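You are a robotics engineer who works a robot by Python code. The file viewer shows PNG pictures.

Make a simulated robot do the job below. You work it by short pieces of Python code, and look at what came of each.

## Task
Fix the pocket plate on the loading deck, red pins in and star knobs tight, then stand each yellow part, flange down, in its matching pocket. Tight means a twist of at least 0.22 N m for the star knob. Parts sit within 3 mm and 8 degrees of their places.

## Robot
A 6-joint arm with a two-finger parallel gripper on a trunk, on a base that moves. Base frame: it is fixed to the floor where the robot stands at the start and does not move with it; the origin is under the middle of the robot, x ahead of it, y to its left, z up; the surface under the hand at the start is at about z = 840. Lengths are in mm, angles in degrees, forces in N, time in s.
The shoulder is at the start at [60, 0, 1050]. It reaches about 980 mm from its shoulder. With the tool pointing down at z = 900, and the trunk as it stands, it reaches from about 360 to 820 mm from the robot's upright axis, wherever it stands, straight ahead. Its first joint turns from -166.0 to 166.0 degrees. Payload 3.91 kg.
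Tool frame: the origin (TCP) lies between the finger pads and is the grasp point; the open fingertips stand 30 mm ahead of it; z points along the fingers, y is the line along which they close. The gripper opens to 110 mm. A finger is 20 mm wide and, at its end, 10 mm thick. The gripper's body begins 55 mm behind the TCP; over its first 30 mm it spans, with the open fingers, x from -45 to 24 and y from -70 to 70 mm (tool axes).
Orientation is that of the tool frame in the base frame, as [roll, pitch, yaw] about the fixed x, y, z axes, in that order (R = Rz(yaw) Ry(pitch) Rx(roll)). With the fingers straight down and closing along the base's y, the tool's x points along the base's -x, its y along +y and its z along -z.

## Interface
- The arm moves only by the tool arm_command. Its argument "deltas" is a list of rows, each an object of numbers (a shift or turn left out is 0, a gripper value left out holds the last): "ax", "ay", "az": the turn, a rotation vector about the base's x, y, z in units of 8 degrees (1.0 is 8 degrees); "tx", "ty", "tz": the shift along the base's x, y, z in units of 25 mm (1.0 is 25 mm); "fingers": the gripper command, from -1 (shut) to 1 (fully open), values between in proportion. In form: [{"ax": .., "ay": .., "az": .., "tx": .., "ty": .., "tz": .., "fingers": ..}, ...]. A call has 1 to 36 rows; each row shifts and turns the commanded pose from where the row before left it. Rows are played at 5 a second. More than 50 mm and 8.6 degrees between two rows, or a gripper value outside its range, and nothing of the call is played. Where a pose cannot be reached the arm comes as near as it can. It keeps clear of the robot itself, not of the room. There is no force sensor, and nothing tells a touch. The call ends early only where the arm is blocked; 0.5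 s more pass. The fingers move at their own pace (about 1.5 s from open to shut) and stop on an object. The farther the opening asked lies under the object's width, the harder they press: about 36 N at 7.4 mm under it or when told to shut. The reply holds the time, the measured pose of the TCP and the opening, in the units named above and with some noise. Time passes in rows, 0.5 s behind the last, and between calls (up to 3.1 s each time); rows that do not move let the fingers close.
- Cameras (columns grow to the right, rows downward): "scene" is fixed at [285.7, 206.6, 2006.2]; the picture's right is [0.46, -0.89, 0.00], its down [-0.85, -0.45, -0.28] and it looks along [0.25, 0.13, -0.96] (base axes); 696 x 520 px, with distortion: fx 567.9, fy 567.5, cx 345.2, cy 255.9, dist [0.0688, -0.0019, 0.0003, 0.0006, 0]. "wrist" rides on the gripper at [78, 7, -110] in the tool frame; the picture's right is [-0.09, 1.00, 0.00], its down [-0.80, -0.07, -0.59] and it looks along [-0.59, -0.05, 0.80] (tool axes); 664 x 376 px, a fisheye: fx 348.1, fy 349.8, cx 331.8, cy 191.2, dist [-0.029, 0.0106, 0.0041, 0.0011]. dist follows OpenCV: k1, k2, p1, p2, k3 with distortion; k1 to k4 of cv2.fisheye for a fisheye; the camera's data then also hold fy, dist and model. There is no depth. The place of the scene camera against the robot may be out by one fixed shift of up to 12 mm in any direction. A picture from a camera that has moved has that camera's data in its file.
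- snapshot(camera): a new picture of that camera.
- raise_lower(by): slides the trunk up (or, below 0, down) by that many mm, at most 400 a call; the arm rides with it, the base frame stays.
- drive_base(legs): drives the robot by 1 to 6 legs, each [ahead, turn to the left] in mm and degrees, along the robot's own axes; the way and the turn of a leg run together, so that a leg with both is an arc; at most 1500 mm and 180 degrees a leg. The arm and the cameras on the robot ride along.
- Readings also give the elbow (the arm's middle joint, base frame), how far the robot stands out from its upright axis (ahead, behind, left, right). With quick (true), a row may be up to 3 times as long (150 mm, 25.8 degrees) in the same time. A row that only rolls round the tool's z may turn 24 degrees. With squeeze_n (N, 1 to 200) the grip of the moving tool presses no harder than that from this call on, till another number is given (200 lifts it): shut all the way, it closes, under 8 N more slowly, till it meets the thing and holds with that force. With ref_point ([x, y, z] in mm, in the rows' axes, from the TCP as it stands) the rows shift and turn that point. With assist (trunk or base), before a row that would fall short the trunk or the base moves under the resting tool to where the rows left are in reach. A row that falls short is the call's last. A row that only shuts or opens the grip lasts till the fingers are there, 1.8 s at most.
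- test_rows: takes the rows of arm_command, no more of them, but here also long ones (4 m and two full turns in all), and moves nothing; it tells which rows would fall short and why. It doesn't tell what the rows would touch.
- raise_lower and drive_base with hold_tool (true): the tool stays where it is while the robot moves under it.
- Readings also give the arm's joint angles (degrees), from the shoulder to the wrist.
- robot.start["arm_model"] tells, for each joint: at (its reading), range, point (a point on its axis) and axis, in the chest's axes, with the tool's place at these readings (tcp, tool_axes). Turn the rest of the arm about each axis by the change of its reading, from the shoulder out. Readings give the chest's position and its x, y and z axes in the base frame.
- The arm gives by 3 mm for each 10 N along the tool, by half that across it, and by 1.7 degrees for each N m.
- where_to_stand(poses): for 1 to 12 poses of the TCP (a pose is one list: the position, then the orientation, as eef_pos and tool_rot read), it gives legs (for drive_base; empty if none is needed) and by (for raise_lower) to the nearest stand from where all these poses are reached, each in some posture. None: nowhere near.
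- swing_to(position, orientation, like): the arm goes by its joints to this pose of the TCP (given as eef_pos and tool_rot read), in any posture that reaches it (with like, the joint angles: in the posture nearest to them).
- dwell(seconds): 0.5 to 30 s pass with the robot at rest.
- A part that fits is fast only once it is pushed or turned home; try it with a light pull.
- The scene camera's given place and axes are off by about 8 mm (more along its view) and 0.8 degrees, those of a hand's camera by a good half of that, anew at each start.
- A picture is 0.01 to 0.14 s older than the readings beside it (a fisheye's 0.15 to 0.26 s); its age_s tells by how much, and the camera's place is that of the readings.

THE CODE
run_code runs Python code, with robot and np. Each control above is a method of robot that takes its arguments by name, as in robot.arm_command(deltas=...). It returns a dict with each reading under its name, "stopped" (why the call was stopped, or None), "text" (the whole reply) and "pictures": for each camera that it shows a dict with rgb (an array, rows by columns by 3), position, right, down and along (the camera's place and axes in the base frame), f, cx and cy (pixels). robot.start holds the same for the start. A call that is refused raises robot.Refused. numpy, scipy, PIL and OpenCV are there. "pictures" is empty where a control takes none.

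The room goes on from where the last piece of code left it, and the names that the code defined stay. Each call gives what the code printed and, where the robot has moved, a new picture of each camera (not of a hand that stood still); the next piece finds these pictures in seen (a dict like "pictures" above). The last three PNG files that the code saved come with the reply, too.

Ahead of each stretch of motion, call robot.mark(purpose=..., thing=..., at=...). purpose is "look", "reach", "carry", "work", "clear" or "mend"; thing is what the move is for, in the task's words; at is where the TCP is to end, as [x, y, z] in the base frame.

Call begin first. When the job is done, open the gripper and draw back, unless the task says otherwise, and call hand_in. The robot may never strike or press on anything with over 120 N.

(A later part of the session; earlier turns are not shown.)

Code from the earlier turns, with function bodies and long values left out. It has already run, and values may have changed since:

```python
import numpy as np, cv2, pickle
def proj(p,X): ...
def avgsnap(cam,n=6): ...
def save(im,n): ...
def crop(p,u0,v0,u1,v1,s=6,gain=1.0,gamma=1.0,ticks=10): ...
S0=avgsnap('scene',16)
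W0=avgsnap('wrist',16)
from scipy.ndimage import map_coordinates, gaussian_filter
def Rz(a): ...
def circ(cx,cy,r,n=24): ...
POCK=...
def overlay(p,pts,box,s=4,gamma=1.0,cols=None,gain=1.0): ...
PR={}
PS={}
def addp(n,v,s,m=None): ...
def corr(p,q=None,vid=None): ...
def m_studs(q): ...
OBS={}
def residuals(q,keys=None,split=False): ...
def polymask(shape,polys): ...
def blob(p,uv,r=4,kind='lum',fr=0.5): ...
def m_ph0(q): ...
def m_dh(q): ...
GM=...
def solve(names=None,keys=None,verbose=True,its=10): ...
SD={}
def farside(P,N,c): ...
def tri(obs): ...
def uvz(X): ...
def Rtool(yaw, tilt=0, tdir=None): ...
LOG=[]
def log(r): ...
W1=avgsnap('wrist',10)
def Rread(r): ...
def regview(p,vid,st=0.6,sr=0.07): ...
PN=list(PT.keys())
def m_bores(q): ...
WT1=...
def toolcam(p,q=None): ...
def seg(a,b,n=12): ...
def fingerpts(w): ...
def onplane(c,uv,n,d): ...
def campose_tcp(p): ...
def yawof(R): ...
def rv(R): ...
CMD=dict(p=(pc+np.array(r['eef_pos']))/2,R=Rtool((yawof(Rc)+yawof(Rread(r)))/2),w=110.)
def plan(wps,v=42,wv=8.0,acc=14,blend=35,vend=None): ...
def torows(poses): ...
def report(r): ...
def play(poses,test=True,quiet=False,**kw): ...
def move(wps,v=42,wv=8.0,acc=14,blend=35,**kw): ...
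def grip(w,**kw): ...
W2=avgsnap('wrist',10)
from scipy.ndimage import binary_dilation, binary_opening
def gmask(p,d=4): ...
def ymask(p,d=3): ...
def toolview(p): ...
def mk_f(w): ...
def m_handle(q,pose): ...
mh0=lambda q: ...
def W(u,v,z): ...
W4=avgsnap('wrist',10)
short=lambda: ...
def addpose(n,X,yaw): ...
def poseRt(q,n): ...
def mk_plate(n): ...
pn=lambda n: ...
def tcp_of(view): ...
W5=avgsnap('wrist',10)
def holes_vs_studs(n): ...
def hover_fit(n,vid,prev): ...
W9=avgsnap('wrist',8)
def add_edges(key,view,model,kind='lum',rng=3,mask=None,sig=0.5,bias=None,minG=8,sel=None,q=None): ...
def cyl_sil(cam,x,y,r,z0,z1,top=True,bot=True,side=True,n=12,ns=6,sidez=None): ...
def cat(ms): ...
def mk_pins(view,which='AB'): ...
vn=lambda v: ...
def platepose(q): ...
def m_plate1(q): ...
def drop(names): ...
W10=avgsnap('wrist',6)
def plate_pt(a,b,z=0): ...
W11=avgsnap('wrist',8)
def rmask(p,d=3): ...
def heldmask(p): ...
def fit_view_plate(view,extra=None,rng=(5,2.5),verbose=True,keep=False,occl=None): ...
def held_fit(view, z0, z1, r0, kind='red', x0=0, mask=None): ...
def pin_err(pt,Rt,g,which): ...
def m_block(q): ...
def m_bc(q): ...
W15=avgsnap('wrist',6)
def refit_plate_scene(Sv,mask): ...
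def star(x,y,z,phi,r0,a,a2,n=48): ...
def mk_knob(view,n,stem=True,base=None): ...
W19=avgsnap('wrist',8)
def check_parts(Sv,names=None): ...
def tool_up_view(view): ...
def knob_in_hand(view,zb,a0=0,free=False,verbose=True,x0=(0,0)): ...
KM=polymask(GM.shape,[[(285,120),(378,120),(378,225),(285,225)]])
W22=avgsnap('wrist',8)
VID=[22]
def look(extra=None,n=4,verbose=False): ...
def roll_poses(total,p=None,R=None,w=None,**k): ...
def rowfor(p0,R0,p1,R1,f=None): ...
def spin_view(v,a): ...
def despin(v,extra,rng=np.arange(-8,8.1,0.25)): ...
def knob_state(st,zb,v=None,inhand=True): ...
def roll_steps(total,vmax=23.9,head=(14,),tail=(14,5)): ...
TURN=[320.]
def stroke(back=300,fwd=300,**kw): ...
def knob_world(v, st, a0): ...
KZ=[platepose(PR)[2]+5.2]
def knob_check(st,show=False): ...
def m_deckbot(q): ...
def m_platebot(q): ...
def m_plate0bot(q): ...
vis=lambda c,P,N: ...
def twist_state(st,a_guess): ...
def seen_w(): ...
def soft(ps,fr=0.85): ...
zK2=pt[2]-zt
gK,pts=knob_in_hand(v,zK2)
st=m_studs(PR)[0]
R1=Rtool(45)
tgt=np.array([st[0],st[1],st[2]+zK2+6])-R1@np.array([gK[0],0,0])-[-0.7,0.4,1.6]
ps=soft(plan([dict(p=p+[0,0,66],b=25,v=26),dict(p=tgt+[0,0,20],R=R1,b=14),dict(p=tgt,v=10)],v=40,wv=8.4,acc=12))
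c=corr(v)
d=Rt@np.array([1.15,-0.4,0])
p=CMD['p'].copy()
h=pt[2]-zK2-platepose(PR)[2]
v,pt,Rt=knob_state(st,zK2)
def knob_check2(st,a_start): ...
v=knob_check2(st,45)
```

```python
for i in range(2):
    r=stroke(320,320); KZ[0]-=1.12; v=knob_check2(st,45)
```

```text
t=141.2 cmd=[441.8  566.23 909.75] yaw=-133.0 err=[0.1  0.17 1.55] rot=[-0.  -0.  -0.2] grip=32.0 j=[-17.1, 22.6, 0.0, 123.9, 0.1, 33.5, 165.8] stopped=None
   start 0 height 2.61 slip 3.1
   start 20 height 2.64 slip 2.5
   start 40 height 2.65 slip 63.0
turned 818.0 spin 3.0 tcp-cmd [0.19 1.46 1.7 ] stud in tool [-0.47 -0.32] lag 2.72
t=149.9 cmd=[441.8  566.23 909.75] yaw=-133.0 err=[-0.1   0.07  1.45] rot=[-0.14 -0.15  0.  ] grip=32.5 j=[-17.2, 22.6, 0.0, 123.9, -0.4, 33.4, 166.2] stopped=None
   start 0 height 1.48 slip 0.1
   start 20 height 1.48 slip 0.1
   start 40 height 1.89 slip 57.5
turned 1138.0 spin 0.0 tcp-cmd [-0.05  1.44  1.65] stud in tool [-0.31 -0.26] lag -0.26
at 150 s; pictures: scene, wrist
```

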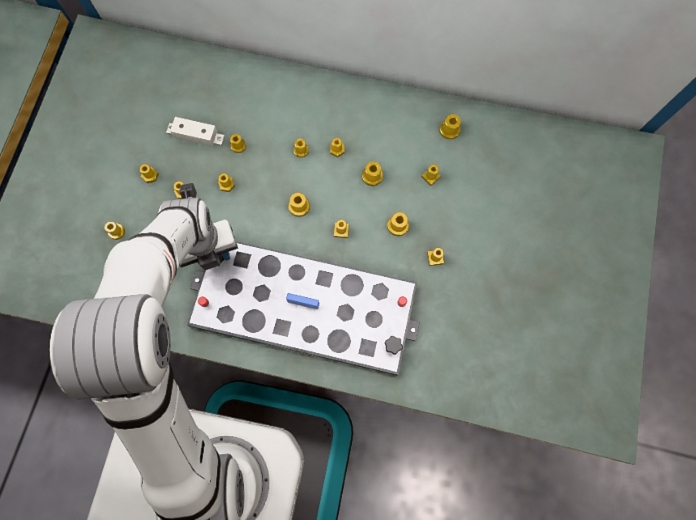

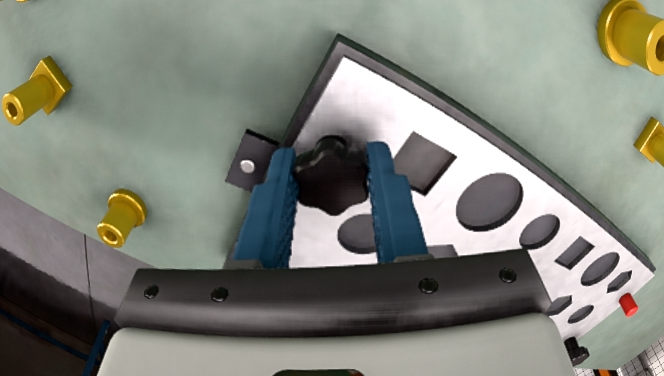

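```python
p,R=CMD['p'],CMD['R']
ps=[(p,R,44.)]+roll_poses(320,p,R,44.); R=ps[-1][1]; ps+=[(p,R,0.)]
ps+=roll_poses(-313,p,R,0.,tail=(16,10,6,3,1.0,0.5)); print(len(ps))
TURN[0]+=313
r=play(ps); KZ[0]-=1.0
v=knob_check2(st,45); pc,Rc=campose_tcp(seen_w()); print('camera reading lag',rv(Rc@CMD['R'].T))
save(crop(v,260,100,400,230,5,gamma=.5),'b.png')
```

```text
36
t=158.4 cmd=[441.8  566.23 909.75] yaw=-126.0 err=[0.   1.27 1.85] rot=[ 0.22 -0.04  0.2 ] grip=31.9 j=[-17.1, 22.6, 0.0, 124.0, 0.0, 33.3, 158.5] stopped=None
   start 0 height 0.41 slip 0.4
   start 20 height 4.05 slip 28.6
   start 40 height 2.96 slip 34.9
turned 1451.0 spin 0.5 tcp-cmd [0.04 1.27 0.75] stud in tool [-0.18 -0.36] lag 0.64
camera reading lag [-0.02 -0.02  0.05]
at 158 s; pictures: scene, wrist, b.png
```

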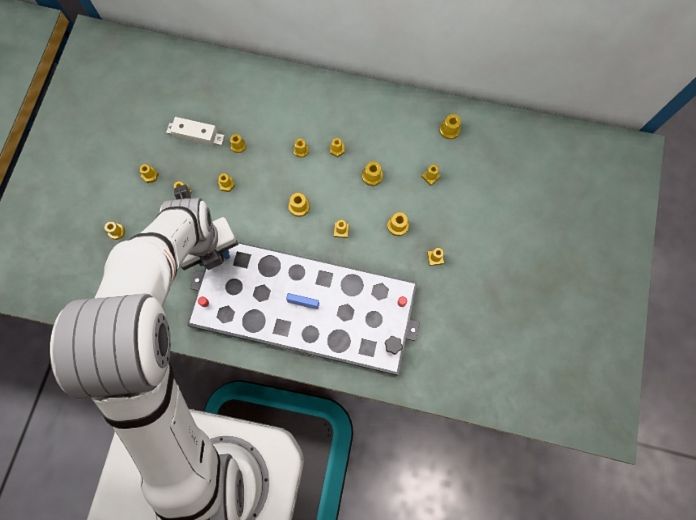

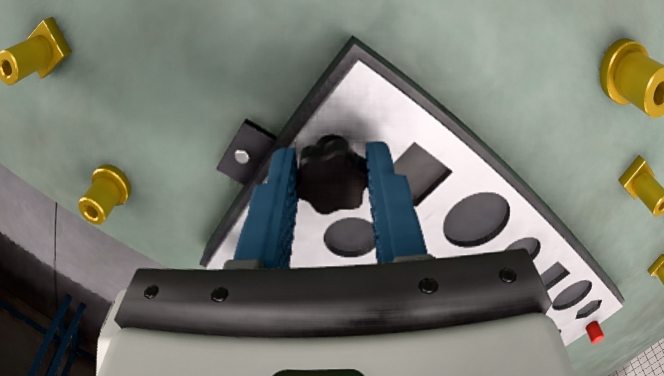

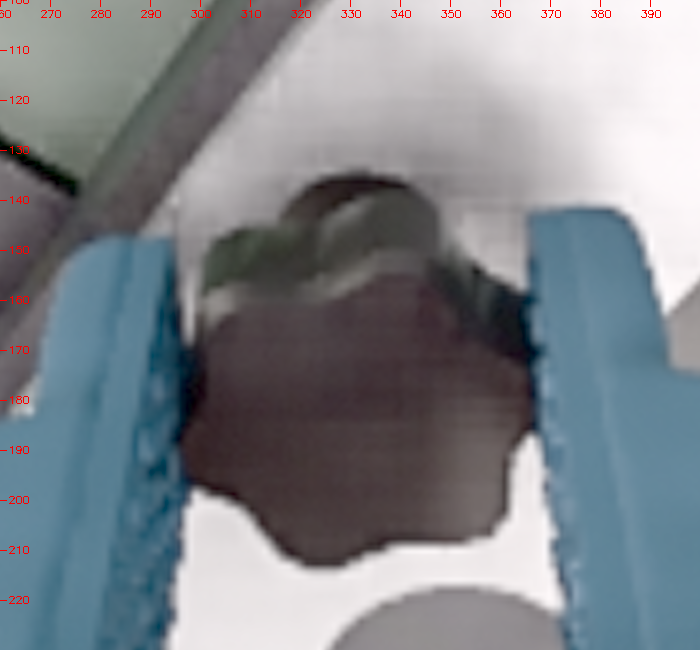

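```python
p,R=CMD['p'],CMD['R']
ps=[(p,R,44.)]+roll_poses(220,p,R,44.); R=ps[-1][1]; ps+=[(p,R,0.)]
ps+=[(p,Rz(-a)@R,0.) for a in np.cumsum([6,10,10,10,8,6,4,3,1.5,1,0.5])]
TURN[0]+=60
r=play(ps); KZ[0]-=0.1
v=knob_check2(st,45); pc,Rc=campose_tcp(seen_w()); print('camera reading lag',rv(Rc@CMD['R'].T))
save(crop(v,260,100,400,230,5,gamma=.5),'b.png')
```

```text
t=164.7 cmd=[441.8  566.23 909.75] yaw=34.0 err=[0.7  0.27 1.35] rot=[-0.11  0.16  1.1 ] grip=32.3 j=[-17.1, 22.6, 0.0, 123.8, -0.1, 33.7, -2.2] stopped=None
   start 0 height -3.66 slip -2.6
   start 20 height 0.56 slip 31.1
   start 40 height 0.56 slip 31.1
turned 1511.0 spin 0.0 tcp-cmd [-0.11  1.57  1.75] stud in tool [ 0.29 -0.12] lag 1.17
camera reading lag [-0.01  0.2   0.94]
at 165 s; pictures: scene, wrist, b.png
```

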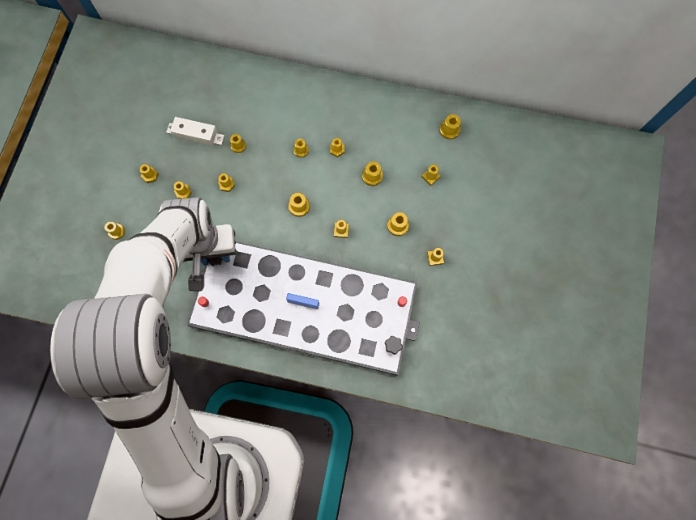

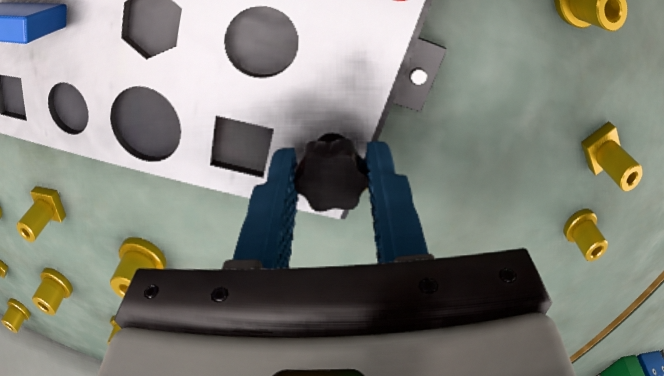

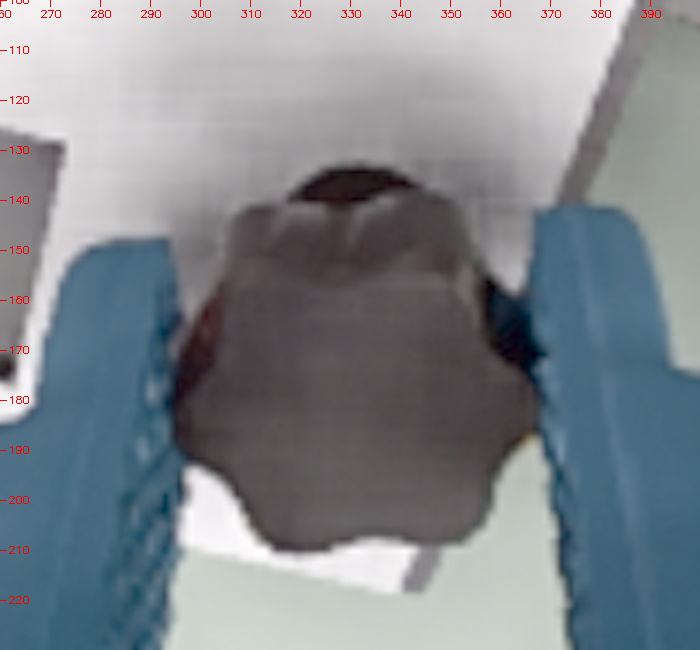

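```python
Wk2=v
def prism_sil(cam,x,y,af,k,a0,z0,z1,n=6):
    Ps=[];Ns=[];Ts=[]; side=af*np.tan(np.pi/k); c=np.array([x,y,0.])
    for i in range(k):
        a=np.radians(a0)+2*np.pi*i/k; nn=np.array([np.cos(a),np.sin(a),0]); tt=np.array([-np.sin(a),np.cos(a),0])
        for z in(z0,z1):
            Ps.append(c+nn*af/2+np.linspace(-.36,.36,n)[:,None]*side*tt+[0,0,z]);Ns.append(np.tile(nn,(n,1)));Ts.append(np.tile(tt,(n,1)))
    return np.vstack(Ps),np.vstack(Ns),np.vstack(Ts)
KS={'S':4,'H':6,'r':0,'R':0}
SH={'S':(29,10,6),'H':(31,10,6),'r':(33,11.5,6),'R':(45,16,6)}
for t,(f_,b_,t_) in SH.items(): addp('f'+t,f_,2);addp('b'+t,b_,2);addp('t'+t,t_,2);addp('e'+t,PR['h'+t]-.5,2)
addp('zb',0.5,0.5);addp('y_bw',0,.3);addp('y_bs',0,.4)
def hull_pts(t,q):
    k=KS[t]
    if k: a=(np.arange(k)+.5)*2*np.pi/k; r=q['f'+t]/2/np.cos(np.pi/k)
    else: a=np.arange(32)*np.pi/16; r=q['f'+t]/2
    ring=lambda r,a,z:np.stack([r*np.cos(a),r*np.sin(a),0*a+z],-1); b=np.arange(32)*np.pi/16
    return np.vstack([ring(r,a,0),ring(r,a,q['t'+t])]),np.vstack([ring(q['b'+t],b,q['t'+t]),ring(q['b'+t],b,q['e'+t])])
def mk_part(view,t,posef):
    """posef(q)->(R,t) of the part's base. Fixed choice of outline points."""
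    c=corr(view); R0,t0=posef(PR); cam=R0.T@(c['position']-t0); k=KS[t]
    def local(q):
        fl=prism_sil(cam,0,0,q['f'+t],k,0,q['zb'],q['t'+t],6 if k==4 else 4) if k else cyl_sil(cam,0,0,q['f'+t]/2,q['zb'],q['t'+t],n=16,side=False)
        bd=cyl_sil(cam,0,0,q['b'+t],q['t'+t],q['e'+t],bot=False,n=14,ns=9)
        return cat([fl,bd]),len(fl[0])
    (P,N,T),nf=local(PR); keep=np.ones(len(P),bool)
    if k:
        front=((cam-P)*N).sum(1)>0; low=P[:,2]<3; keep[:nf]=(front==low)[:nf]
    hf,hb=[cv2.convexHull(proj(c,h@R0.T+t0).astype(np.float32)) for h in hull_pts(t,PR)]
    uv=proj(c,P@R0.T+t0)
    for i in range(len(P)):
        if keep[i]: keep[i]=cv2.pointPolygonTest(hb if i<nf else hf,(float(uv[i,0]),float(uv[i,1])),True)<-1.2
    def f(q):
        (P,N,T),_=local(q); R,tt=posef(q); return P[keep]@R.T+tt,N[keep]@R.T,T[keep]@R.T
    return f
def ychan(p):
    if 'ych' not in p:
        im=np.asarray(p['rgb'],np.float32); p['ych']=(im[...,0]+im[...,1])/2-im[...,2]
    return p['ych']
def tablepose(k): return lambda q:(Rz(q[k+'a']),np.array([q[k+'x'],q[k+'y'],q['zt']]))
def part_score(view,t,R,tt):
    c=corr(view); hf,hb=[cv2.convexHull(proj(c,h@R.T+tt).astype(np.float32))[:,0] for h in hull_pts(t,PR)]
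    al=np.vstack([hf,hb]); u0,v0=np.floor(al.min(0))-2; u1,v1=np.ceil(al.max(0))+2; s=4
    m=np.zeros((int((v1-v0)*s),int((u1-u0)*s)),np.uint8)
    for h in(hf,hb): cv2.fillConvexPoly(m,np.round((h-[u0,v0])*s*16).astype(np.int32),1,shift=4)
    vv,uu=np.nonzero(m); return (map_coordinates(np.clip(ychan(view),10,70),[v0+vv/s,u0+uu/s],order=1)-40).sum()/s/s
for k in PN:
    t=k[0]; a=0
    if KS[t]:
        A=np.arange(0,360/KS[t],2.); X=np.array([PR[k+'x'],PR[k+'y'],PR['zt']])
        sc=[sum(part_score(vw,t,Rz(a),X) for vw in ([S0]+([W1] if k in WT1 and k!='S4' else []))) for a in A]; a=A[np.argmax(sc)]
    addp(k+'a',a,10)
print({k:PR[k+'a'] for k in PN if KS[k[0]]})
cand={'s0':S0,'w0':W0,'w1':W1,'w2':W2,'w4':W4,'w5':W5,'w9':W9,'w10':W10,'w11':W11,'w15':W15,'w19':W19,'w22':W22,'wk':Wk2}
PLM=polymask(GM.shape,[[(115,0),(524,0),(520,50),(505,170),(484,270),(200,280),(150,130)]])
def part_obs(keys=None):
    ks=[]
    for nm,vw in cand.items():
        c=corr(vw); M=None if nm=='s0' else gmask(vw)|(PLM if nm in('w4','w5') else False)
        for k in PN:
            X=np.array([PR[k+'x'],PR[k+'y'],PR['zt']+20]); uv=proj(c,X); dist=np.linalg.norm(X-c['position'])
            if nm!='s0' and (not(10<uv[0]<654 and 10<uv[1]<366) or M[int(uv[1]),int(uv[0])] or (X-c['position'])@c['along']<0 or (nm not in('w0','w1') and dist>360)): continue
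            key=f'P{nm}_{k}'; add_edges(key,vw,mk_part(vw,k[0],tablepose(k)),ychan(vw),rng=2.5 if dist>400 else 4,minG=8,mask=M,bias='y_bs' if nm=='s0' else 'y_bw',sig=0.6); ks.append(key)
    return ks
shp=[a+t for t in 'SHrR' for a in 'fbte']+['zb','y_bw','y_bs']
ppar=[k+a for k in PN for a in 'xy']+[k+'a' for k in PN if KS[k[0]]]
import time; t0=time.time()
for it in range(2):
    ks=part_obs(); solve(shp+ppar,ks+['s0b','w0b','w1b','w4b','w5b','w9b','w10b','w11b'],verbose=it==1,its=3)
print(time.time()-t0)
save(overlay(W1,[np.vstack([proj(corr(W1),OBS[k]['model'](PR)[0]) for k in ks if k.startswith('Pw1_')])],(140,0,664,250),2.7),'a.png')
```

```text
{'H1': 40.0, 'H2': 24.0, 'H3': 14.0, 'H4': 0.0, 'S1': 76.0, 'S2': 20.0, 'S3': 34.0, 'S4': 70.0}
fS=30.43(0.18)  bS=10.84(0.07)  tS=8.87(0.20)  eS=43.00(0.10)  fH=31.02(0.32)  bH=10.85(0.15)  tH=10.40(0.66)  eH=37.02(0.32)  fr=33.42(0.15)  br=11.83(0.06)  tr=7.63(0.25)  er=35.23(0.12)  fR=44.95(0.24)  bR=16.73(0.10)  tR=10.03(0.46)  eR=41.32(0.18)  zb=0.69(0.10)  y_bw=-0.40(0.05)  y_bs=-0.28(0.04)  H1x=544.30(0.17)  H1y=803.16(0.25)  H2x=543.66(0.18)  H2y=719.98(0.23)  H3x=602.36(0.19)  H3y=646.52(0.21)  H4x=786.37(0.22)  H4y=471.27(0.17)  r1x=403.45(0.09)  r1y=796.21(0.18)  r2x=288.27(0.09)  r2y=645.05(0.13)  r3x=693.45(0.08)  r3y=669.78(0.06)  r4x=747.88(0.09)  r4y=541.12(0.10)  S1x=344.59(0.07)  S1y=743.54(0.14)  S2x=621.92(0.08)  S2y=376.58(0.07)  S3x=658.43(0.09)  S3y=173.04(0.11)  S4x=821.43(0.13)  S4y=258.91(0.10)  R1x=629.30(0.12)  R1y=482.40(0.13)  R2x=687.44(0.16)  R2y=273.74(0.14)  R3x=765.04(0.12)  R3y=373.39(0.12)  R4x=943.60(0.31)  R4y=269.26(0.26)  H1a=40.16(2.56)  H2a=23.19(2.50)  H3a=15.36(2.38)  H4a=-0.86(2.31)  S1a=72.22(0.76)  S2a=21.78(0.64)  S3a=34.27(0.88)  S4a=69.35(0.99)
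{'s0b': (32, 0.12), 'w0b': (14, 0.16), 'w1b': (26, 0.23), 'w4b': (4, 0.31), 'w5b': (8, 0.32), 'w9b': (2, 0.28), 'w10b': (2, 0.06), 'w11b': (4, 0.3), 'Ps0_H1': (31, 0.26), 'Ps0_H2': (30, 0.21), 'Ps0_H3': (29, 0.22), 'Ps0_H4': (28, 0.26), 'Ps0_r1': (36, 0.36), 'Ps0_r2': (29, 0.77), 'Ps0_r3': (36, 0.19), 'Ps0_r4': (34, 0.2), 'Ps0_S1': (24, 0.99), 'Ps0_S2': (27, 0.28), 'Ps0_S3': (25, 0.2), 'Ps0_S4': (30, 0.26), 'Ps0_R1': (32, 0.17), 'Ps0_R2': (31, 0.2), 'Ps0_R3': (34, 0.22), 'Ps0_R4': (36, 0.21), 'Pw0_H4': (40, 0.28), 'Pw0_r4': (48, 0.36), 'Pw0_S2': (42, 0.42), 'Pw0_S3': (39, 0.41), 'Pw0_R1': (46, 0.32), 'Pw0_R2': (44, 0.27), 'Pw0_R3': (46, 0.31), 'Pw1_H1': (39, 0.22), 'Pw1_H2': (37, 0.27), 'Pw1_H3': (36, 0.3), 'Pw1_H4': (38, 0.28), 'Pw1_r1': (44, 0.48), 'Pw1_r4': (42, 0.36), 'Pw1_S1': (32, 0.44), 'Pw1_S2': (32, 0.45), 'Pw1_S3': (36, 0.4), 'Pw1_S4': (33, 0.26), 'Pw1_R1': (36, 0.37), 'Pw1_R2': (32, 0.33), 'Pw1_R3': (42, 0.26), 'Pw2_S3': (45, 0.19), 'Pw4_S4': (43, 0.14), 'Pw4_R3': (39, 0.25), 'Pw5_S2': (42, 0.22), 'Pw5_R1': (48, 0.26), 'Pw9_r3': (44, 0.75), 'Pw9_r4': (34, 0.21), 'Pw10_r3': (45, 0.72), 'Pw11_r2': (44, 0.86), 'Pw11_S1': (44, 0.27), 'Pw15_r3': (44, 0.81), 'Pw15_r4': (49, 0.28), 'Pw22_S2': (45, 0.46), 'Pwk_r1': (49, 0.37), 'Pwk_S1': (43, 1.05), 'Pwk_S2': (45, 0.46)}
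21.42475700378418
at 165 s; pictures: a.png
```

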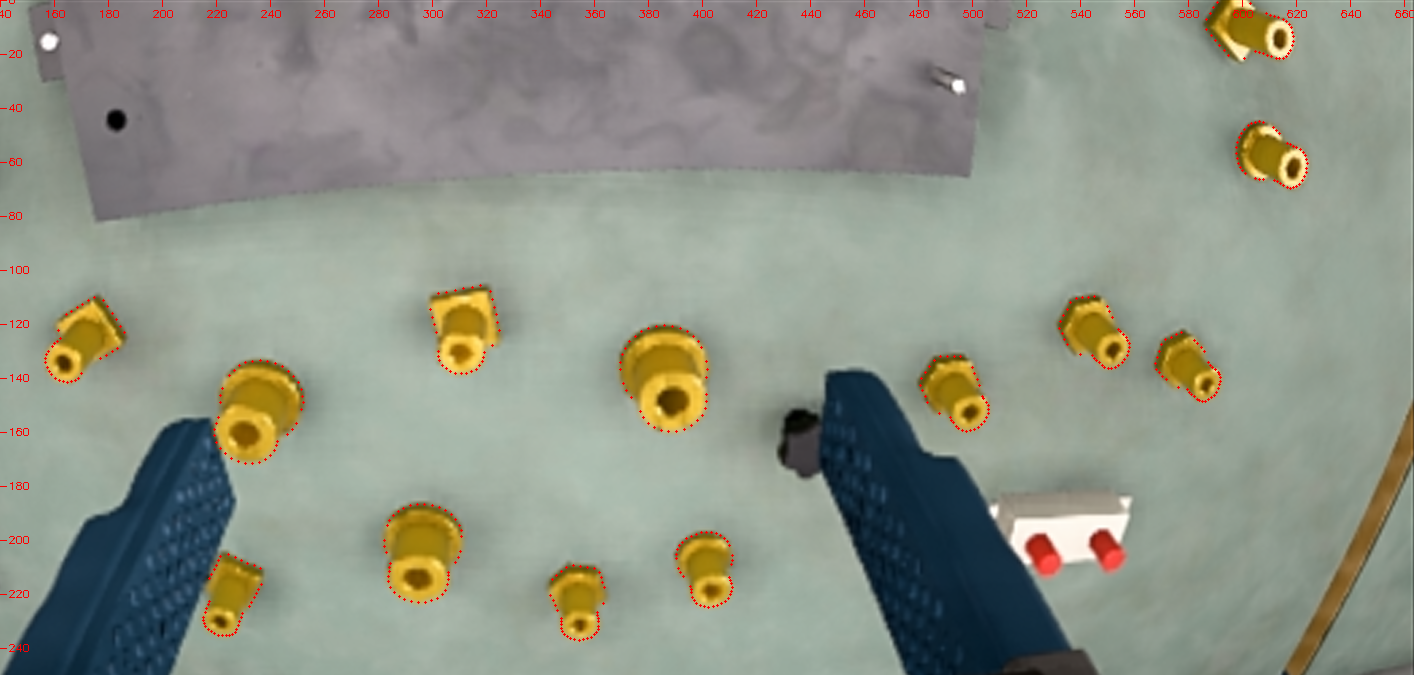

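```python
def ov(key,s=5):
    o=OBS[key]; vw=o['view']; uv=proj(corr(vw),o['model'](PR)[0]); c=(uv.min(0)+uv.max(0))/2
    return overlay(vw,[uv,o['e']],(int(c[0])-45,int(c[1])-45,int(c[0])+45,int(c[1])+45),s,cols=[(255,0,0),(0,0,255)])
save(np.vstack([np.hstack([ov(k) for k in('Pw15_r3','Pw11_r2','Pw5_R1')]),np.hstack([ov(k) for k in('Pw5_S2','Pwk_S1','Pw4_R3')])]),'a.png')
```

```text
at 165 s; pictures: a.png
```

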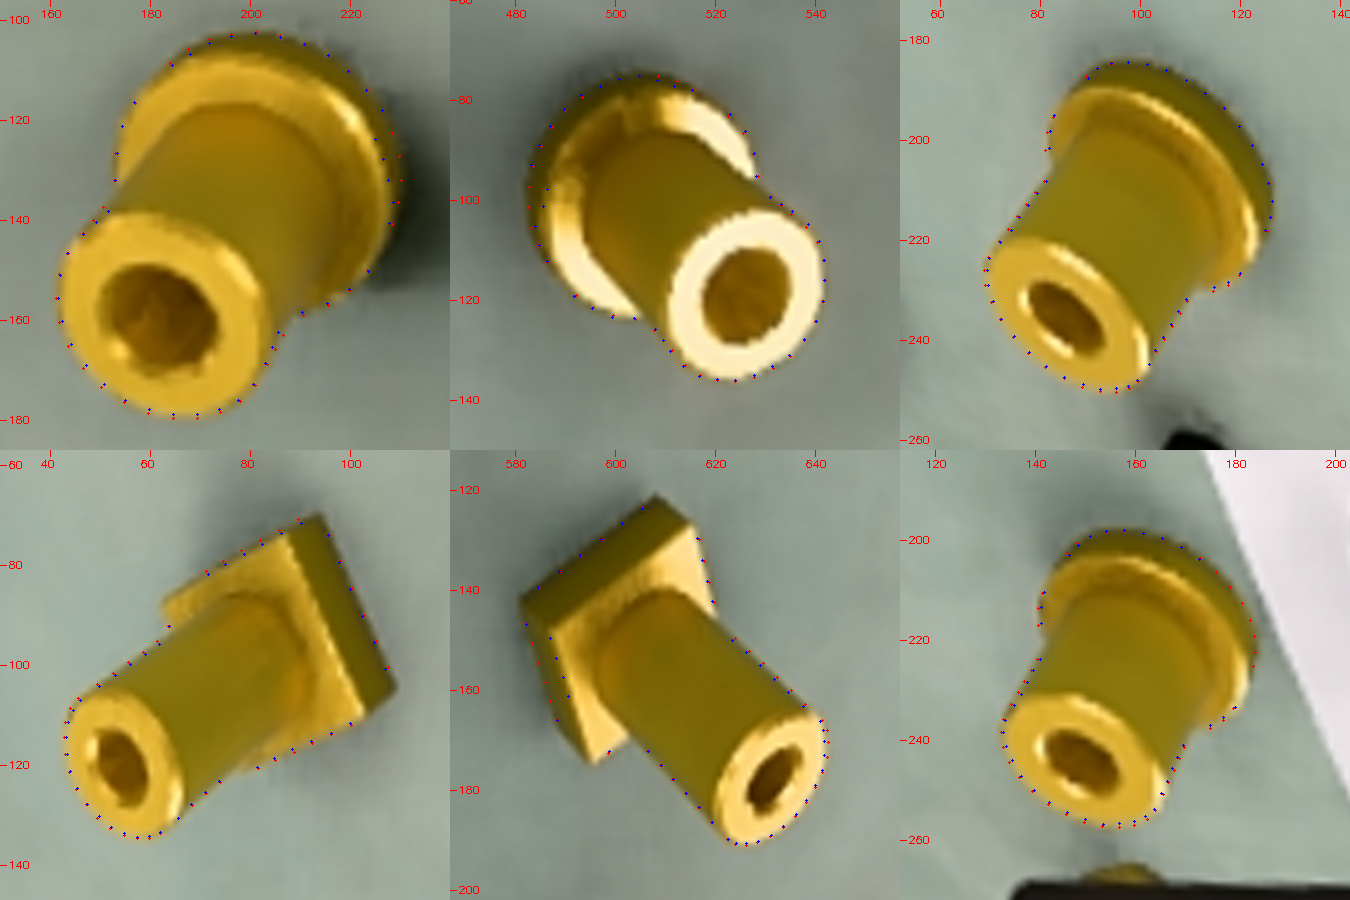

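```python
from scipy.ndimage import gaussian_filter1d
def refine_edges(key):
    o=OBS[key]; e,n=o['e'],o['n']
    if len(e)==0: return
    im=np.asarray(o['view']['rgb'],np.float32); t=np.arange(-3.5,3.501,0.125); q=e[:,None,:]+t[None,:,None]*n[:,None,:]; tv=np.stack([-n[:,1],n[:,0]],-1)
    val=np.stack([sum(map_coordinates(im[...,c],[q[...,1]+k*tv[:,1:2],q[...,0]+k*tv[:,0:1]],order=1,mode='nearest') for k in(-.8,0,.8))/3 for c in range(3)],-1)
    d=val[:,(t>-1.6)&(t<-0.9)].mean(1)-val[:,(t>2.0)&(t<3.0)].mean(1); d/=np.linalg.norm(d,axis=1)[:,None]+1e-6
    g=-gaussian_filter1d((val*d[:,None,:]).sum(-1),4,axis=1,order=1,mode='nearest'); g[:,(t<-1.2)|(t>2.0)]=-1e3
    i=g.argmax(1); ok=(t[i]>-1.1)&(t[i]<1.9)
    o['e']=(e+t[i][:,None]*n)[ok]; o['n']=n[ok]; o['idx']=o['idx'][ok]
def ychan(p):
    if 'ych2' not in p:
        im=np.asarray(p['rgb'],np.float32); y=(im[...,0]+im[...,1])/2
        p['ych2']=np.clip((y-im[...,2])/(y+25),-0.1,0.55)*200
    return p['ych2']
for it in range(2):
    ks=part_obs()
    for k in ks: refine_edges(k)
    solve(shp+ppar,ks+['s0b','w0b','w1b','w4b','w5b','w9b','w10b','w11b'],verbose=it==1,its=3)
save(np.vstack([np.hstack([ov(k) for k in('Pw15_r3','Pw11_r2','Pw5_R1')]),np.hstack([ov(k) for k in('Pw5_S2','Pwk_S1','Pw4_R3')])]),'a.png')
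```

```text
fS=30.49(0.18)  bS=10.84(0.07)  tS=8.40(0.20)  eS=42.68(0.10)  fH=32.23(0.31)  bH=10.74(0.16)  tH=8.58(0.62)  eH=36.85(0.32)  fr=33.91(0.15)  br=11.93(0.06)  tr=6.25(0.24)  er=34.40(0.14)  fR=45.70(0.24)  bR=16.75(0.11)  tR=8.58(0.46)  eR=40.98(0.18)  zb=0.08(0.10)  y_bw=-0.12(0.05)  y_bs=-0.10(0.04)  H1x=544.27(0.17)  H1y=802.69(0.24)  H2x=543.50(0.17)  H2y=719.46(0.23)  H3x=602.03(0.18)  H3y=646.02(0.20)  H4x=785.98(0.20)  H4y=470.97(0.17)  r1x=403.50(0.09)  r1y=795.99(0.19)  r2x=288.21(0.11)  r2y=644.78(0.15)  r3x=693.76(0.08)  r3y=669.54(0.06)  r4x=748.10(0.09)  r4y=540.84(0.10)  S1x=344.61(0.07)  S1y=743.34(0.14)  S2x=621.92(0.08)  S2y=376.48(0.07)  S3x=658.39(0.09)  S3y=172.91(0.12)  S4x=821.42(0.13)  S4y=258.77(0.10)  R1x=629.31(0.12)  R1y=482.21(0.13)  R2x=687.15(0.15)  R2y=273.54(0.14)  R3x=764.96(0.13)  R3y=373.18(0.13)  R4x=943.21(0.30)  R4y=269.13(0.26)  H1a=39.83(2.43)  H2a=22.89(2.29)  H3a=17.51(2.22)  H4a=-0.58(2.10)  S1a=72.04(0.76)  S2a=21.28(0.62)  S3a=34.59(0.90)  S4a=69.38(1.01)
{'s0b': (32, 0.12), 'w0b': (14, 0.18), 'w1b': (26, 0.18), 'w4b': (4, 0.34), 'w5b': (8, 0.31), 'w9b': (2, 0.22), 'w10b': (2, 0.39), 'w11b': (4, 0.41), 'Ps0_H1': (31, 0.2), 'Ps0_H2': (29, 0.21), 'Ps0_H3': (29, 0.16), 'Ps0_H4': (30, 0.17), 'Ps0_r1': (19, 1.2), 'Ps0_r2': (11, 0.61), 'Ps0_r3': (36, 0.21), 'Ps0_r4': (34, 0.34), 'Ps0_S1': (9, 0.75), 'Ps0_S2': (25, 0.24), 'Ps0_S3': (13, 0.29), 'Ps0_S4': (30, 0.15), 'Ps0_R1': (32, 0.32), 'Ps0_R2': (28, 0.27), 'Ps0_R3': (34, 0.27), 'Ps0_R4': (35, 0.21), 'Pw0_H4': (41, 0.27), 'Pw0_r4': (46, 0.33), 'Pw0_S2': (42, 0.22), 'Pw0_S3': (39, 0.23), 'Pw0_R1': (43, 0.32), 'Pw0_R2': (44, 0.25), 'Pw0_R3': (46, 0.22), 'Pw1_H1': (39, 0.21), 'Pw1_H2': (38, 0.24), 'Pw1_H3': (36, 0.21), 'Pw1_H4': (38, 0.22), 'Pw1_r1': (33, 1.2), 'Pw1_r4': (42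, 0.22), 'Pw1_S1': (22, 1.12), 'Pw1_S2': (32, 0.25), 'Pw1_S3': (36, 0.17), 'Pw1_S4': (33, 0.25), 'Pw1_R1': (35, 0.19), 'Pw1_R2': (31, 0.24), 'Pw1_R3': (42, 0.3), 'Pw2_S3': (45, 0.3), 'Pw4_S4': (43, 0.18), 'Pw4_R3': (39, 0.44), 'Pw5_S2': (42, 0.3), 'Pw5_R1': (48, 0.42), 'Pw9_r3': (42, 0.22), 'Pw9_r4': (35, 0.27), 'Pw10_r3': (44, 0.23), 'Pw11_r2': (24, 0.51), 'Pw11_S1': (44, 0.38), 'Pw15_r3': (39, 0.24), 'Pw15_r4': (45, 0.84), 'Pw22_S2': (45, 0.36), 'Pwk_r1': (50, 0.54), 'Pwk_S1': (40, 0.32), 'Pwk_S2': (45, 0.38)}
at 165 s; pictures: a.png
```

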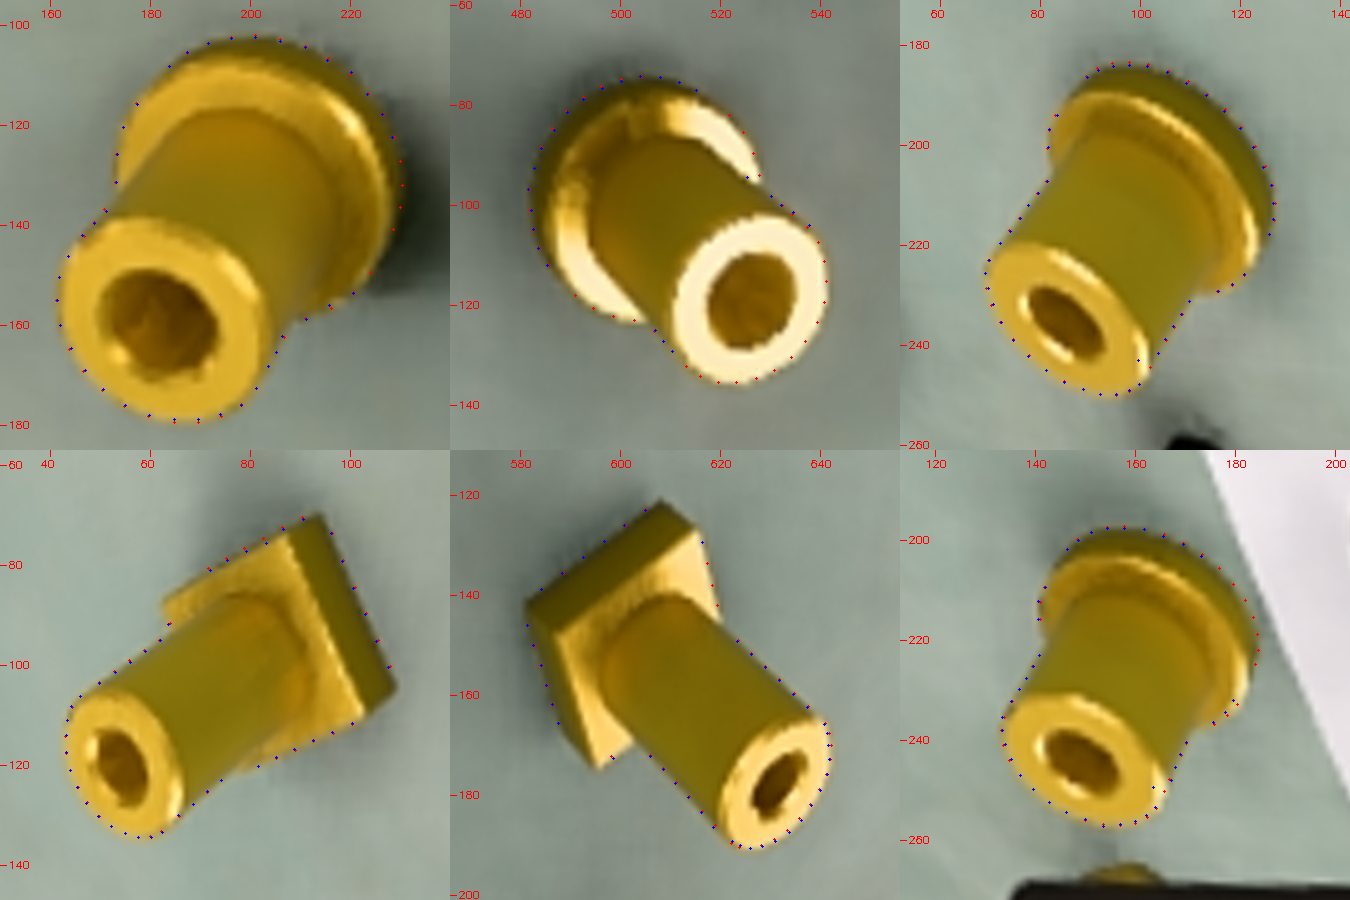

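```python
for k in list(OBS):
    if k.startswith('P'): del OBS[k]
PKW=[plate_pt(a*58,b*58) for a,b,t in POCK]
PXY={k:np.array([PR[k+'x'],PR[k+'y']]) for k in PN}
rng_=np.random.default_rng(0)
def cost(order,asg):
    c=0;p=CMD['p'][:2]; filled=[]
    for n,k in enumerate(order):
        j=asg[k]; c+=np.linalg.norm(PXY[k]-p)+np.linalg.norm(PKW[j][:2]-PXY[k]); p=PKW[j][:2]
        if n>=12 and abs(POCK[j][0])<2: c+=300
        if k=='R4':
            if POCK[j][1]!=-1 or n<2: c+=500
            if n>5: c+=60*(n-5)
    if order[0][0]!='r': c+=300
    return c
best=None
for rep in range(6):
    order=list(rng_.permutation(PN)); asg={}
    for t in 'SHrR':
        for k,j in zip([k for k in PN if k[0]==t],[j for j,p in enumerate(POCK) if p[2]==t]): asg[k]=j
    c=cost(order,asg)
    for it in range(12000):
        T=120*(1-it/12000)**2+.5; o2=list(order);a2=dict(asg); u=rng_.random()
        if u<.35: i,j=rng_.integers(16,size=2); o2[i],o2[j]=o2[j],o2[i]
        elif u<.7: i,j=rng_.integers(16,size=2); o2.insert(j,o2.pop(i))
        else:
            t='SHrR'[rng_.integers(4)]; i,j=rng_.integers(1,5,size=2); a2[f'{t}{i}'],a2[f'{t}{j}']=a2[f'{t}{j}'],a2[f'{t}{i}']
        c2=cost(o2,a2)
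        if c2<c or rng_.random()<np.exp((c-c2)/T): order,asg,c=o2,a2,c2
    if best is None or c<best[0]: best=(c,order,asg)
    print(round(c))
c,ORDER,ASG=best; ORDER=[str(k) for k in ORDER]
for k in ORDER: print(k,PXY[k],POCK[ASG[k]],PKW[ASG[k]][:2],round(PR[k+'a'],1))
```

```text
9554
9493
9623
9513
9549
9509
r3 [693.76 669.54] (0.5, -1, 'r') [493.46 412.45] 0.0
R1 [629.31 482.21] (1.5, -1, 'R') [479.62 468.78] 0.0
H3 [602.03 646.02] (-1.5, 0, 'H') [464.82 285.96] 17.5
R2 [687.15 273.54] (-1.5, 1, 'R') [408.5  272.12] 0.0
R4 [943.21 269.13] (-1.5, -1, 'R') [521.15 299.81] 0.0
R3 [764.96 373.18] (1.5, 1, 'R') [366.97 441.09] 0.0
r2 [288.21 644.78] (-0.5, 1, 'r') [394.65 328.44] 0.0
S2 [621.92 376.48] (-0.5, -1, 'S') [507.3  356.13] 21.3
H4 [785.98 470.97] (-2.5, -1, 'H') [534.99 243.48] -0.6
S4 [821.42 258.77] (0.5, 1, 'S') [380.81 384.77] 69.4
r1 [403.5  795.99] (2.5, 0, 'r') [409.45 511.26] 0.0
H1 [544.27 802.69] (1.5, 0, 'H') [423.29 454.93] 39.8
H2 [543.5  719.46] (2.5, 1, 'H') [353.12 497.41] 22.9
S1 [344.61 743.34] (2.5, -1, 'S') [465.77 525.1 ] 72.0
r4 [748.1  540.84] (-2.5, 0, 'r') [478.66 229.64] 0.0
S3 [658.39 172.91] (-2.5, 1, 'S') [422.34 215.79] 34.6
at 165 s; pictures: none, as the robot has not moved
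```

```python
JX=np.array([86.,338.]); ZT=PR['zt']; ZP=platepose(PR)[2]; ZD=ZP-5.0; PYAW=PR['p1a']
GH=47.
def wrap(a,m): return (a+m/2)%m-m/2
def dyaw(k,a=None):
    t=k[0]; return wrap(PYAW-(PR[k+'a'] if a is None else a),360/KS[t]) if KS[t] else 0.
def radial(X): return np.degrees(np.arctan2(X[1]-JX[1],X[0]-JX[0]))
def pick_yaw(k):
    X=np.array([PR[k+'x'],PR[k+'y']]); want=0.35*radial(X)+0.25*radial(PKW[ASG[k]])+0.4*yawof(CMD['R'])
    return want-dyaw(k)/2
OFFS=[]  # (xy, tcp-cmd)
def offs(X):
    d=np.array([-0.5,0.8,1.6])
    if not OFFS: return d
    w=np.array([np.exp(-(np.linalg.norm(p[:2]-X[:2])/150)**2) for p,o in OFFS]); O=np.array([o for p,o in OFFS])
    return (w@O+0.3*d)/(w.sum()+0.3)
def read_tcp(v):
    pc,Rc=campose_tcp(v); return (pc+np.array(LOG[-1]['eef_pos']))/2
def look(n=6):
    VID[0]+=1; v=avgsnap('wrist',n); v.pop('raw')
    for k in [k for k in PR if k[0]=='v' and k[1].isdigit() and int(k[1:k.index('_')])>22 and int(k[1:k.index('_')])<VID[0]-6 and k[:k.index('_')]!=Wk2['vid']]: drop([k])
    regview(v,f'v{VID[0]}')
    pc,_=campose_tcp(v); d=(np.array(LOG[-1]['eef_pos'])-pc)/2
    for a,x in zip('xyz',d): addp(f'v{VID[0]}_t'+a,x,0.55)
    PS[v['vid']+'_rz']=(0,0.2)
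    return v
def plate_mask(v): return heldmask(v)|binary_dilation(ymask(v,1),iterations=5)
def occl_sel(P,N,c):
    uv=proj(c,P); ok=np.ones(len(P),bool)
    for s_ in m_studs(PR):
        a=np.arange(16)*np.pi/8; h=np.vstack([np.stack([s_[0]+r_*np.cos(a),s_[1]+r_*np.sin(a),0*a+z],-1) for r_,z in((11,ZP),(20,ZP+19),(20,ZP+33))])
        if ((h-c['position'])@c['along']).min()<5: continue
        hull=cv2.convexHull(proj(c,h).astype(np.float32))
        ok&=np.array([cv2.pointPolygonTest(hull,(float(u),float(w)),True)<-3 for u,w in uv])
    return ok
def locate(v,rng=(5,2.5),minpts=25):
    vid=v['vid']; M=plate_mask(v); n=0; rms=0
    for rg in rng:
        add_edges('loc',v,m_plate1,mask=M,bias='w_b',rng=rg,minG=14,sel=occl_sel); n=len(OBS['loc']['idx'])
        if n<minpts: break
        solve(vn(vid),['loc'],verbose=False); rms=np.sqrt(np.mean(residuals(PR,['loc'],True)['loc']**2))
    del OBS['loc']; pt,Rt=tcp_of(v)
    print(f'  view: {n} plate pts rms {rms:.2f} tcp-cmd',pt-CMD['p'],'rot',rv(Rt@CMD['R'].T),'sd',np.array([SD.get(vid+'_t'+a,9) for a in 'xyz']))
    return pt,Rt
def fit_part(v,t,X,a,sz=0.4,Rb=None,rngs=(6,3,2.5),sxy=6,sa=10,extra=None):
    """part with base at X (world), yaw a; returns base, yaw, rms, n"""
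    Rb=np.eye(3) if Rb is None else Rb
    addp('gx',X[0],sxy);addp('gy',X[1],sxy);addp('gz',X[2],sz);addp('ga',a,sa)
    pf=lambda q:(Rb@Rz(q['ga']),np.array([q['gx'],q['gy'],q['gz']])); M=gmask(v,3) if v['model']=='fisheye' else None
    if extra is not None: M=extra if M is None else M|extra
    for rg in rngs:
        m=mk_part(v,t,pf); add_edges('g',v,m,ychan(v),rng=rg,minG=8,mask=M,bias='y_bw',sig=0.5); refine_edges('g')
        if len(OBS['g']['idx'])<6: print('  part not found'); del OBS['g']; return None
        solve(['gx','gy','gz']+(['ga'] if KS[t] else []),['g'],verbose=False)
    r_=residuals(PR,['g'],True)['g']; out=dict(X=pf(PR)[1],a=PR['ga'],rms=float(np.sqrt(np.mean(r_**2))),n=len(r_),uv=proj(corr(v),m(PR)[0]),e=OBS['g']['e'],sd=np.array([SD['g'+c] for c in 'xyz']),tot=len(m(PR)[0]))
    del OBS['g']; return out
def tile(v,f,extra=None,s=4,half=(70,75),ctr=(332,160)):
    return overlay(v,[f['uv'],f['e']]+([extra] if extra is not None else []),(ctr[0]-half[0],ctr[1]-half[1],ctr[0]+half[0],ctr[1]+half[1]),s,gamma=.75,cols=[(255,0,0),(0,0,255),(0,200,0)])
def wopen(t): return 2*PR['b'+t]+17
def approach(k,rise=55,yaw=None):
    t=k[0]; X=np.array([PR[k+'x'],PR[k+'y'],ZT]); R1=Rtool(pick_yaw(k) if yaw is None else yaw)
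    g=X+[0,0,GH]-offs(X); hv=np.r_[g[:2],ZT+PR['e'+t]+38-1.0]
    robot.mark(purpose='reach',thing='yellow part',at=g.round(1).tolist())
    p=CMD['p'].copy(); w0=CMD['w']
    return soft(plan([dict(p=p+[0,0,rise],b=22,v=28,w=w0),dict(p=hv+[0,0,34],R=R1,b=26,w=wopen(t)),dict(p=hv,v=14)],wv=8.2,acc=12))
def see_part(k):
    v=look(); pt,Rt=locate(v); t=k[0]; X=np.array([PR[k+'x'],PR[k+'y'],ZT])
    f=fit_part(v,t,X,PR[k+'a'],sz=0.3)
    if f is None: return v,pt,Rt,None
    print(f"  {k}: moved by",f['X']-X,f"yaw {f['a']:.1f} (was {PR[k+'a']:.1f}) rms {f['rms']:.2f} n {f['n']}/{f['tot']}",'in tool',Rt.T@(f['X']-pt))
    return v,pt,Rt,f
robot.mark(purpose='clear',thing='star knob',at=(CMD['p']+[0,0,50]).tolist())
r=grip(46.)
k='r3'; r=play(approach(k,rise=52))
v,pt,Rt,f=see_part(k); save(tile(v,f),'a.png')
```

```text
t=165.4 cmd=[441.8  566.23 909.75] yaw=34.0 err=[0.8  0.37 1.05] rot=[-0.11  0.17 -0.2 ] grip=46.6 j=[-17.1, 22.7, 0.0, 123.8, -0.1, 33.7, -1.1] stopped=None
t=168.4 cmd=[694.26 668.74 909.87] yaw=26.2 err=[-0.06  0.26  2.13] rot=[0.09 0.27 0.2 ] grip=41.0 j=[-12.9, 54.5, 0.0, 62.6, 0.1, 63.0, 2.1] stopped=None
  view: 0 plate pts rms 0.00 tcp-cmd [-0.46  0.06  1.19] rot [0.06 0.33 0.2 ] sd [9 9 9]
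  r3: moved by [-1.35 -0.65 -0.24] yaw 0.0 (was 0.0) rms 0.29 n 32/40 in tool [ 0.86  0.44 72.83]
at 168 s; pictures: scene, wrist, a.png
```

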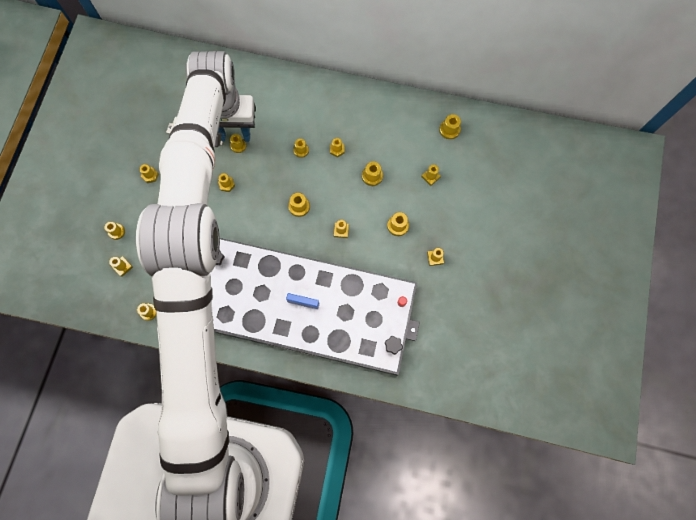

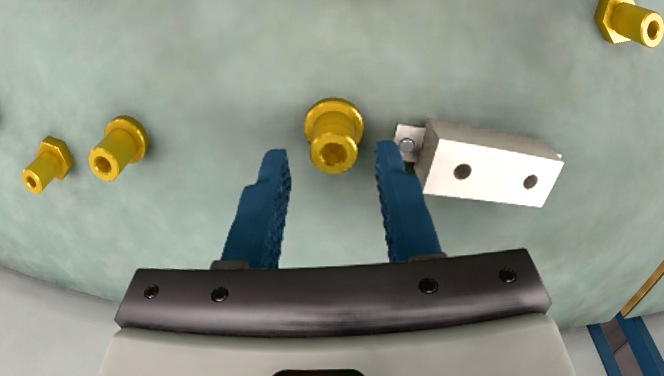

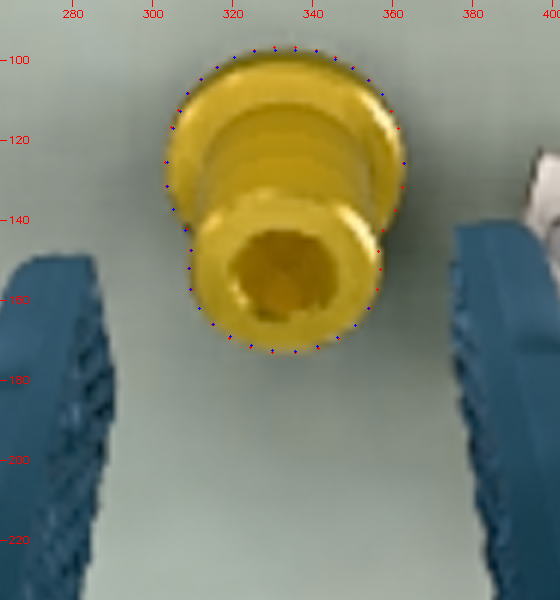

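```python
HELD={}
def take(k,pt,Rt,f):
    t=k[0]; assert f is not None and f['rms']<0.9 and f['n']>14 and np.linalg.norm((f['X']-pt)[:2])<6
    OFFS.append((pt,pt-CMD['p']))
    g=CMD['p']+(np.r_[f['X'][:2],ZT+GH]-pt)
    ps=plan([dict(p=g,w=2*PR['b'+t]+9)],v=13,acc=9); ps.append((g,CMD['R'],0.))
    r=play(ps)
    v=look(); pt,Rt=locate(v)
    f2=fit_part(v,t,np.r_[pt[:2],ZT],f['a'],sz=0.5,rngs=(5,3,2.5))
    o=Rt.T@(f2['X']-pt); HELD.clear(); HELD.update(k=k,o=o,da=f2['a']-yawof(Rt),w=r['grip_width'])
    print(f"  held {k}: in tool",o,f"angle {HELD['da']:.2f} (turned {f2['a']-f['a']:.2f}) rms {f2['rms']:.2f} n {f2['n']}/{f2['tot']} tcp above table {pt[2]-ZT:.2f} grip {r['grip_width']}")
    assert abs(r['grip_width']-2*PR['b'+t])<3.5
    return v,f2
def carry(h=4.5,yaw=None):
    k=HELD['k'];t=k[0]; X=PKW[ASG[k]]; y0=yawof(CMD['R'])
    y1=y0+wrap(PYAW-(y0+HELD['da']),360/KS[t]) if KS[t] else 0.5*y0+0.5*radial(X)
    if yaw is not None: y1=yaw if not KS[t] else y1+round((yaw-y1)/(360/KS[t]))*360/KS[t]
    R1=Rtool(y1+0.15*np.sign(y1-y0)); tgt=np.r_[X[:2],ZP+h]-R1@HELD['o']-offs(X)
    robot.mark(purpose='carry',thing='yellow part',at=(tgt-[0,0,h+5]).round(1).tolist())
    p=CMD['p'].copy()
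    return play(soft(plan([dict(p=np.r_[p[:2],966],b=36,v=30),dict(p=np.r_[tgt[:2],966],R=R1,b=26),dict(p=tgt,v=15)],wv=8.2,acc=12)))
def see_held(sz=0.3):
    k=HELD['k'];t=k[0]; v=look(8); pt,Rt=locate(v)
    f=fit_part(v,t,pt+Rt@HELD['o'],yawof(Rt)+HELD['da'],sz=sz,rngs=(3,2.5),sxy=1.0,sa=2)
    e=PKW[ASG[k]][:2]-f['X'][:2]; ea=wrap(PYAW-f['a'],360/KS[t]) if KS[t] else 0.
    print(f"  {k} in tool",Rt.T@(f['X']-pt),f"angle {f['a']-yawof(Rt):.2f} rms {f['rms']:.2f} n {f['n']}/{f['tot']} | to pocket",e,f"turn {ea:.2f} base above plate {f['X'][2]-ZP:.2f}")
    f.update(err=e,ea=ea,h=f['X'][2]-ZP,pt=pt,Rt=Rt); return v,f
v1,f1=take(k,pt,Rt,f)
r=carry()
v2,f2=see_held()
save(np.hstack([tile(v1,f1),tile(v2,f2,proj(corr(v2),m_plate1(PR)[0]))]),'a.png')
```

```text
t=169.8 cmd=[692.87 668.83 884.29] yaw=26.2 err=[ 0.13 -0.43  1.71] rot=[-0.04  0.31  0.1 ] grip=23.3 j=[-12.9, 56.1, 0.0, 63.7, 0.1, 60.5, 2.1] stopped=None
  view: 0 plate pts rms 0.00 tcp-cmd [0.13 0.7  2.16] rot [-0.06  0.3   0.1 ] sd [9 9 9]
  held r3: in tool [-1.67 -0.31 47.51] angle -26.30 (turned 0.00) rms 0.25 n 23/44 tcp above table 47.97 grip 23.3
t=173.8 cmd=[492.27 411.44 915.76] yaw=18.1 err=[-0.47 -0.34  2.04] rot=[0.16 0.47 0.07] grip=23.3 j=[5.4, 21.0, 0.0, 125.3, 0.2, 34.0, -8.3] stopped=None
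  view: 267 plate pts rms 0.21 tcp-cmd [-0.49  0.83  1.68] rot [0.15 0.15 0.03] sd [0.14 0.12 0.07]
  r3 in tool [-1.38 -0.27 47.26] angle -26.30 rms 1.52 n 18/44 | to pocket [ 0.4  -0.12] turn 0.00 base above plate 4.84
at 174 s; pictures: scene, wrist, a.png
```

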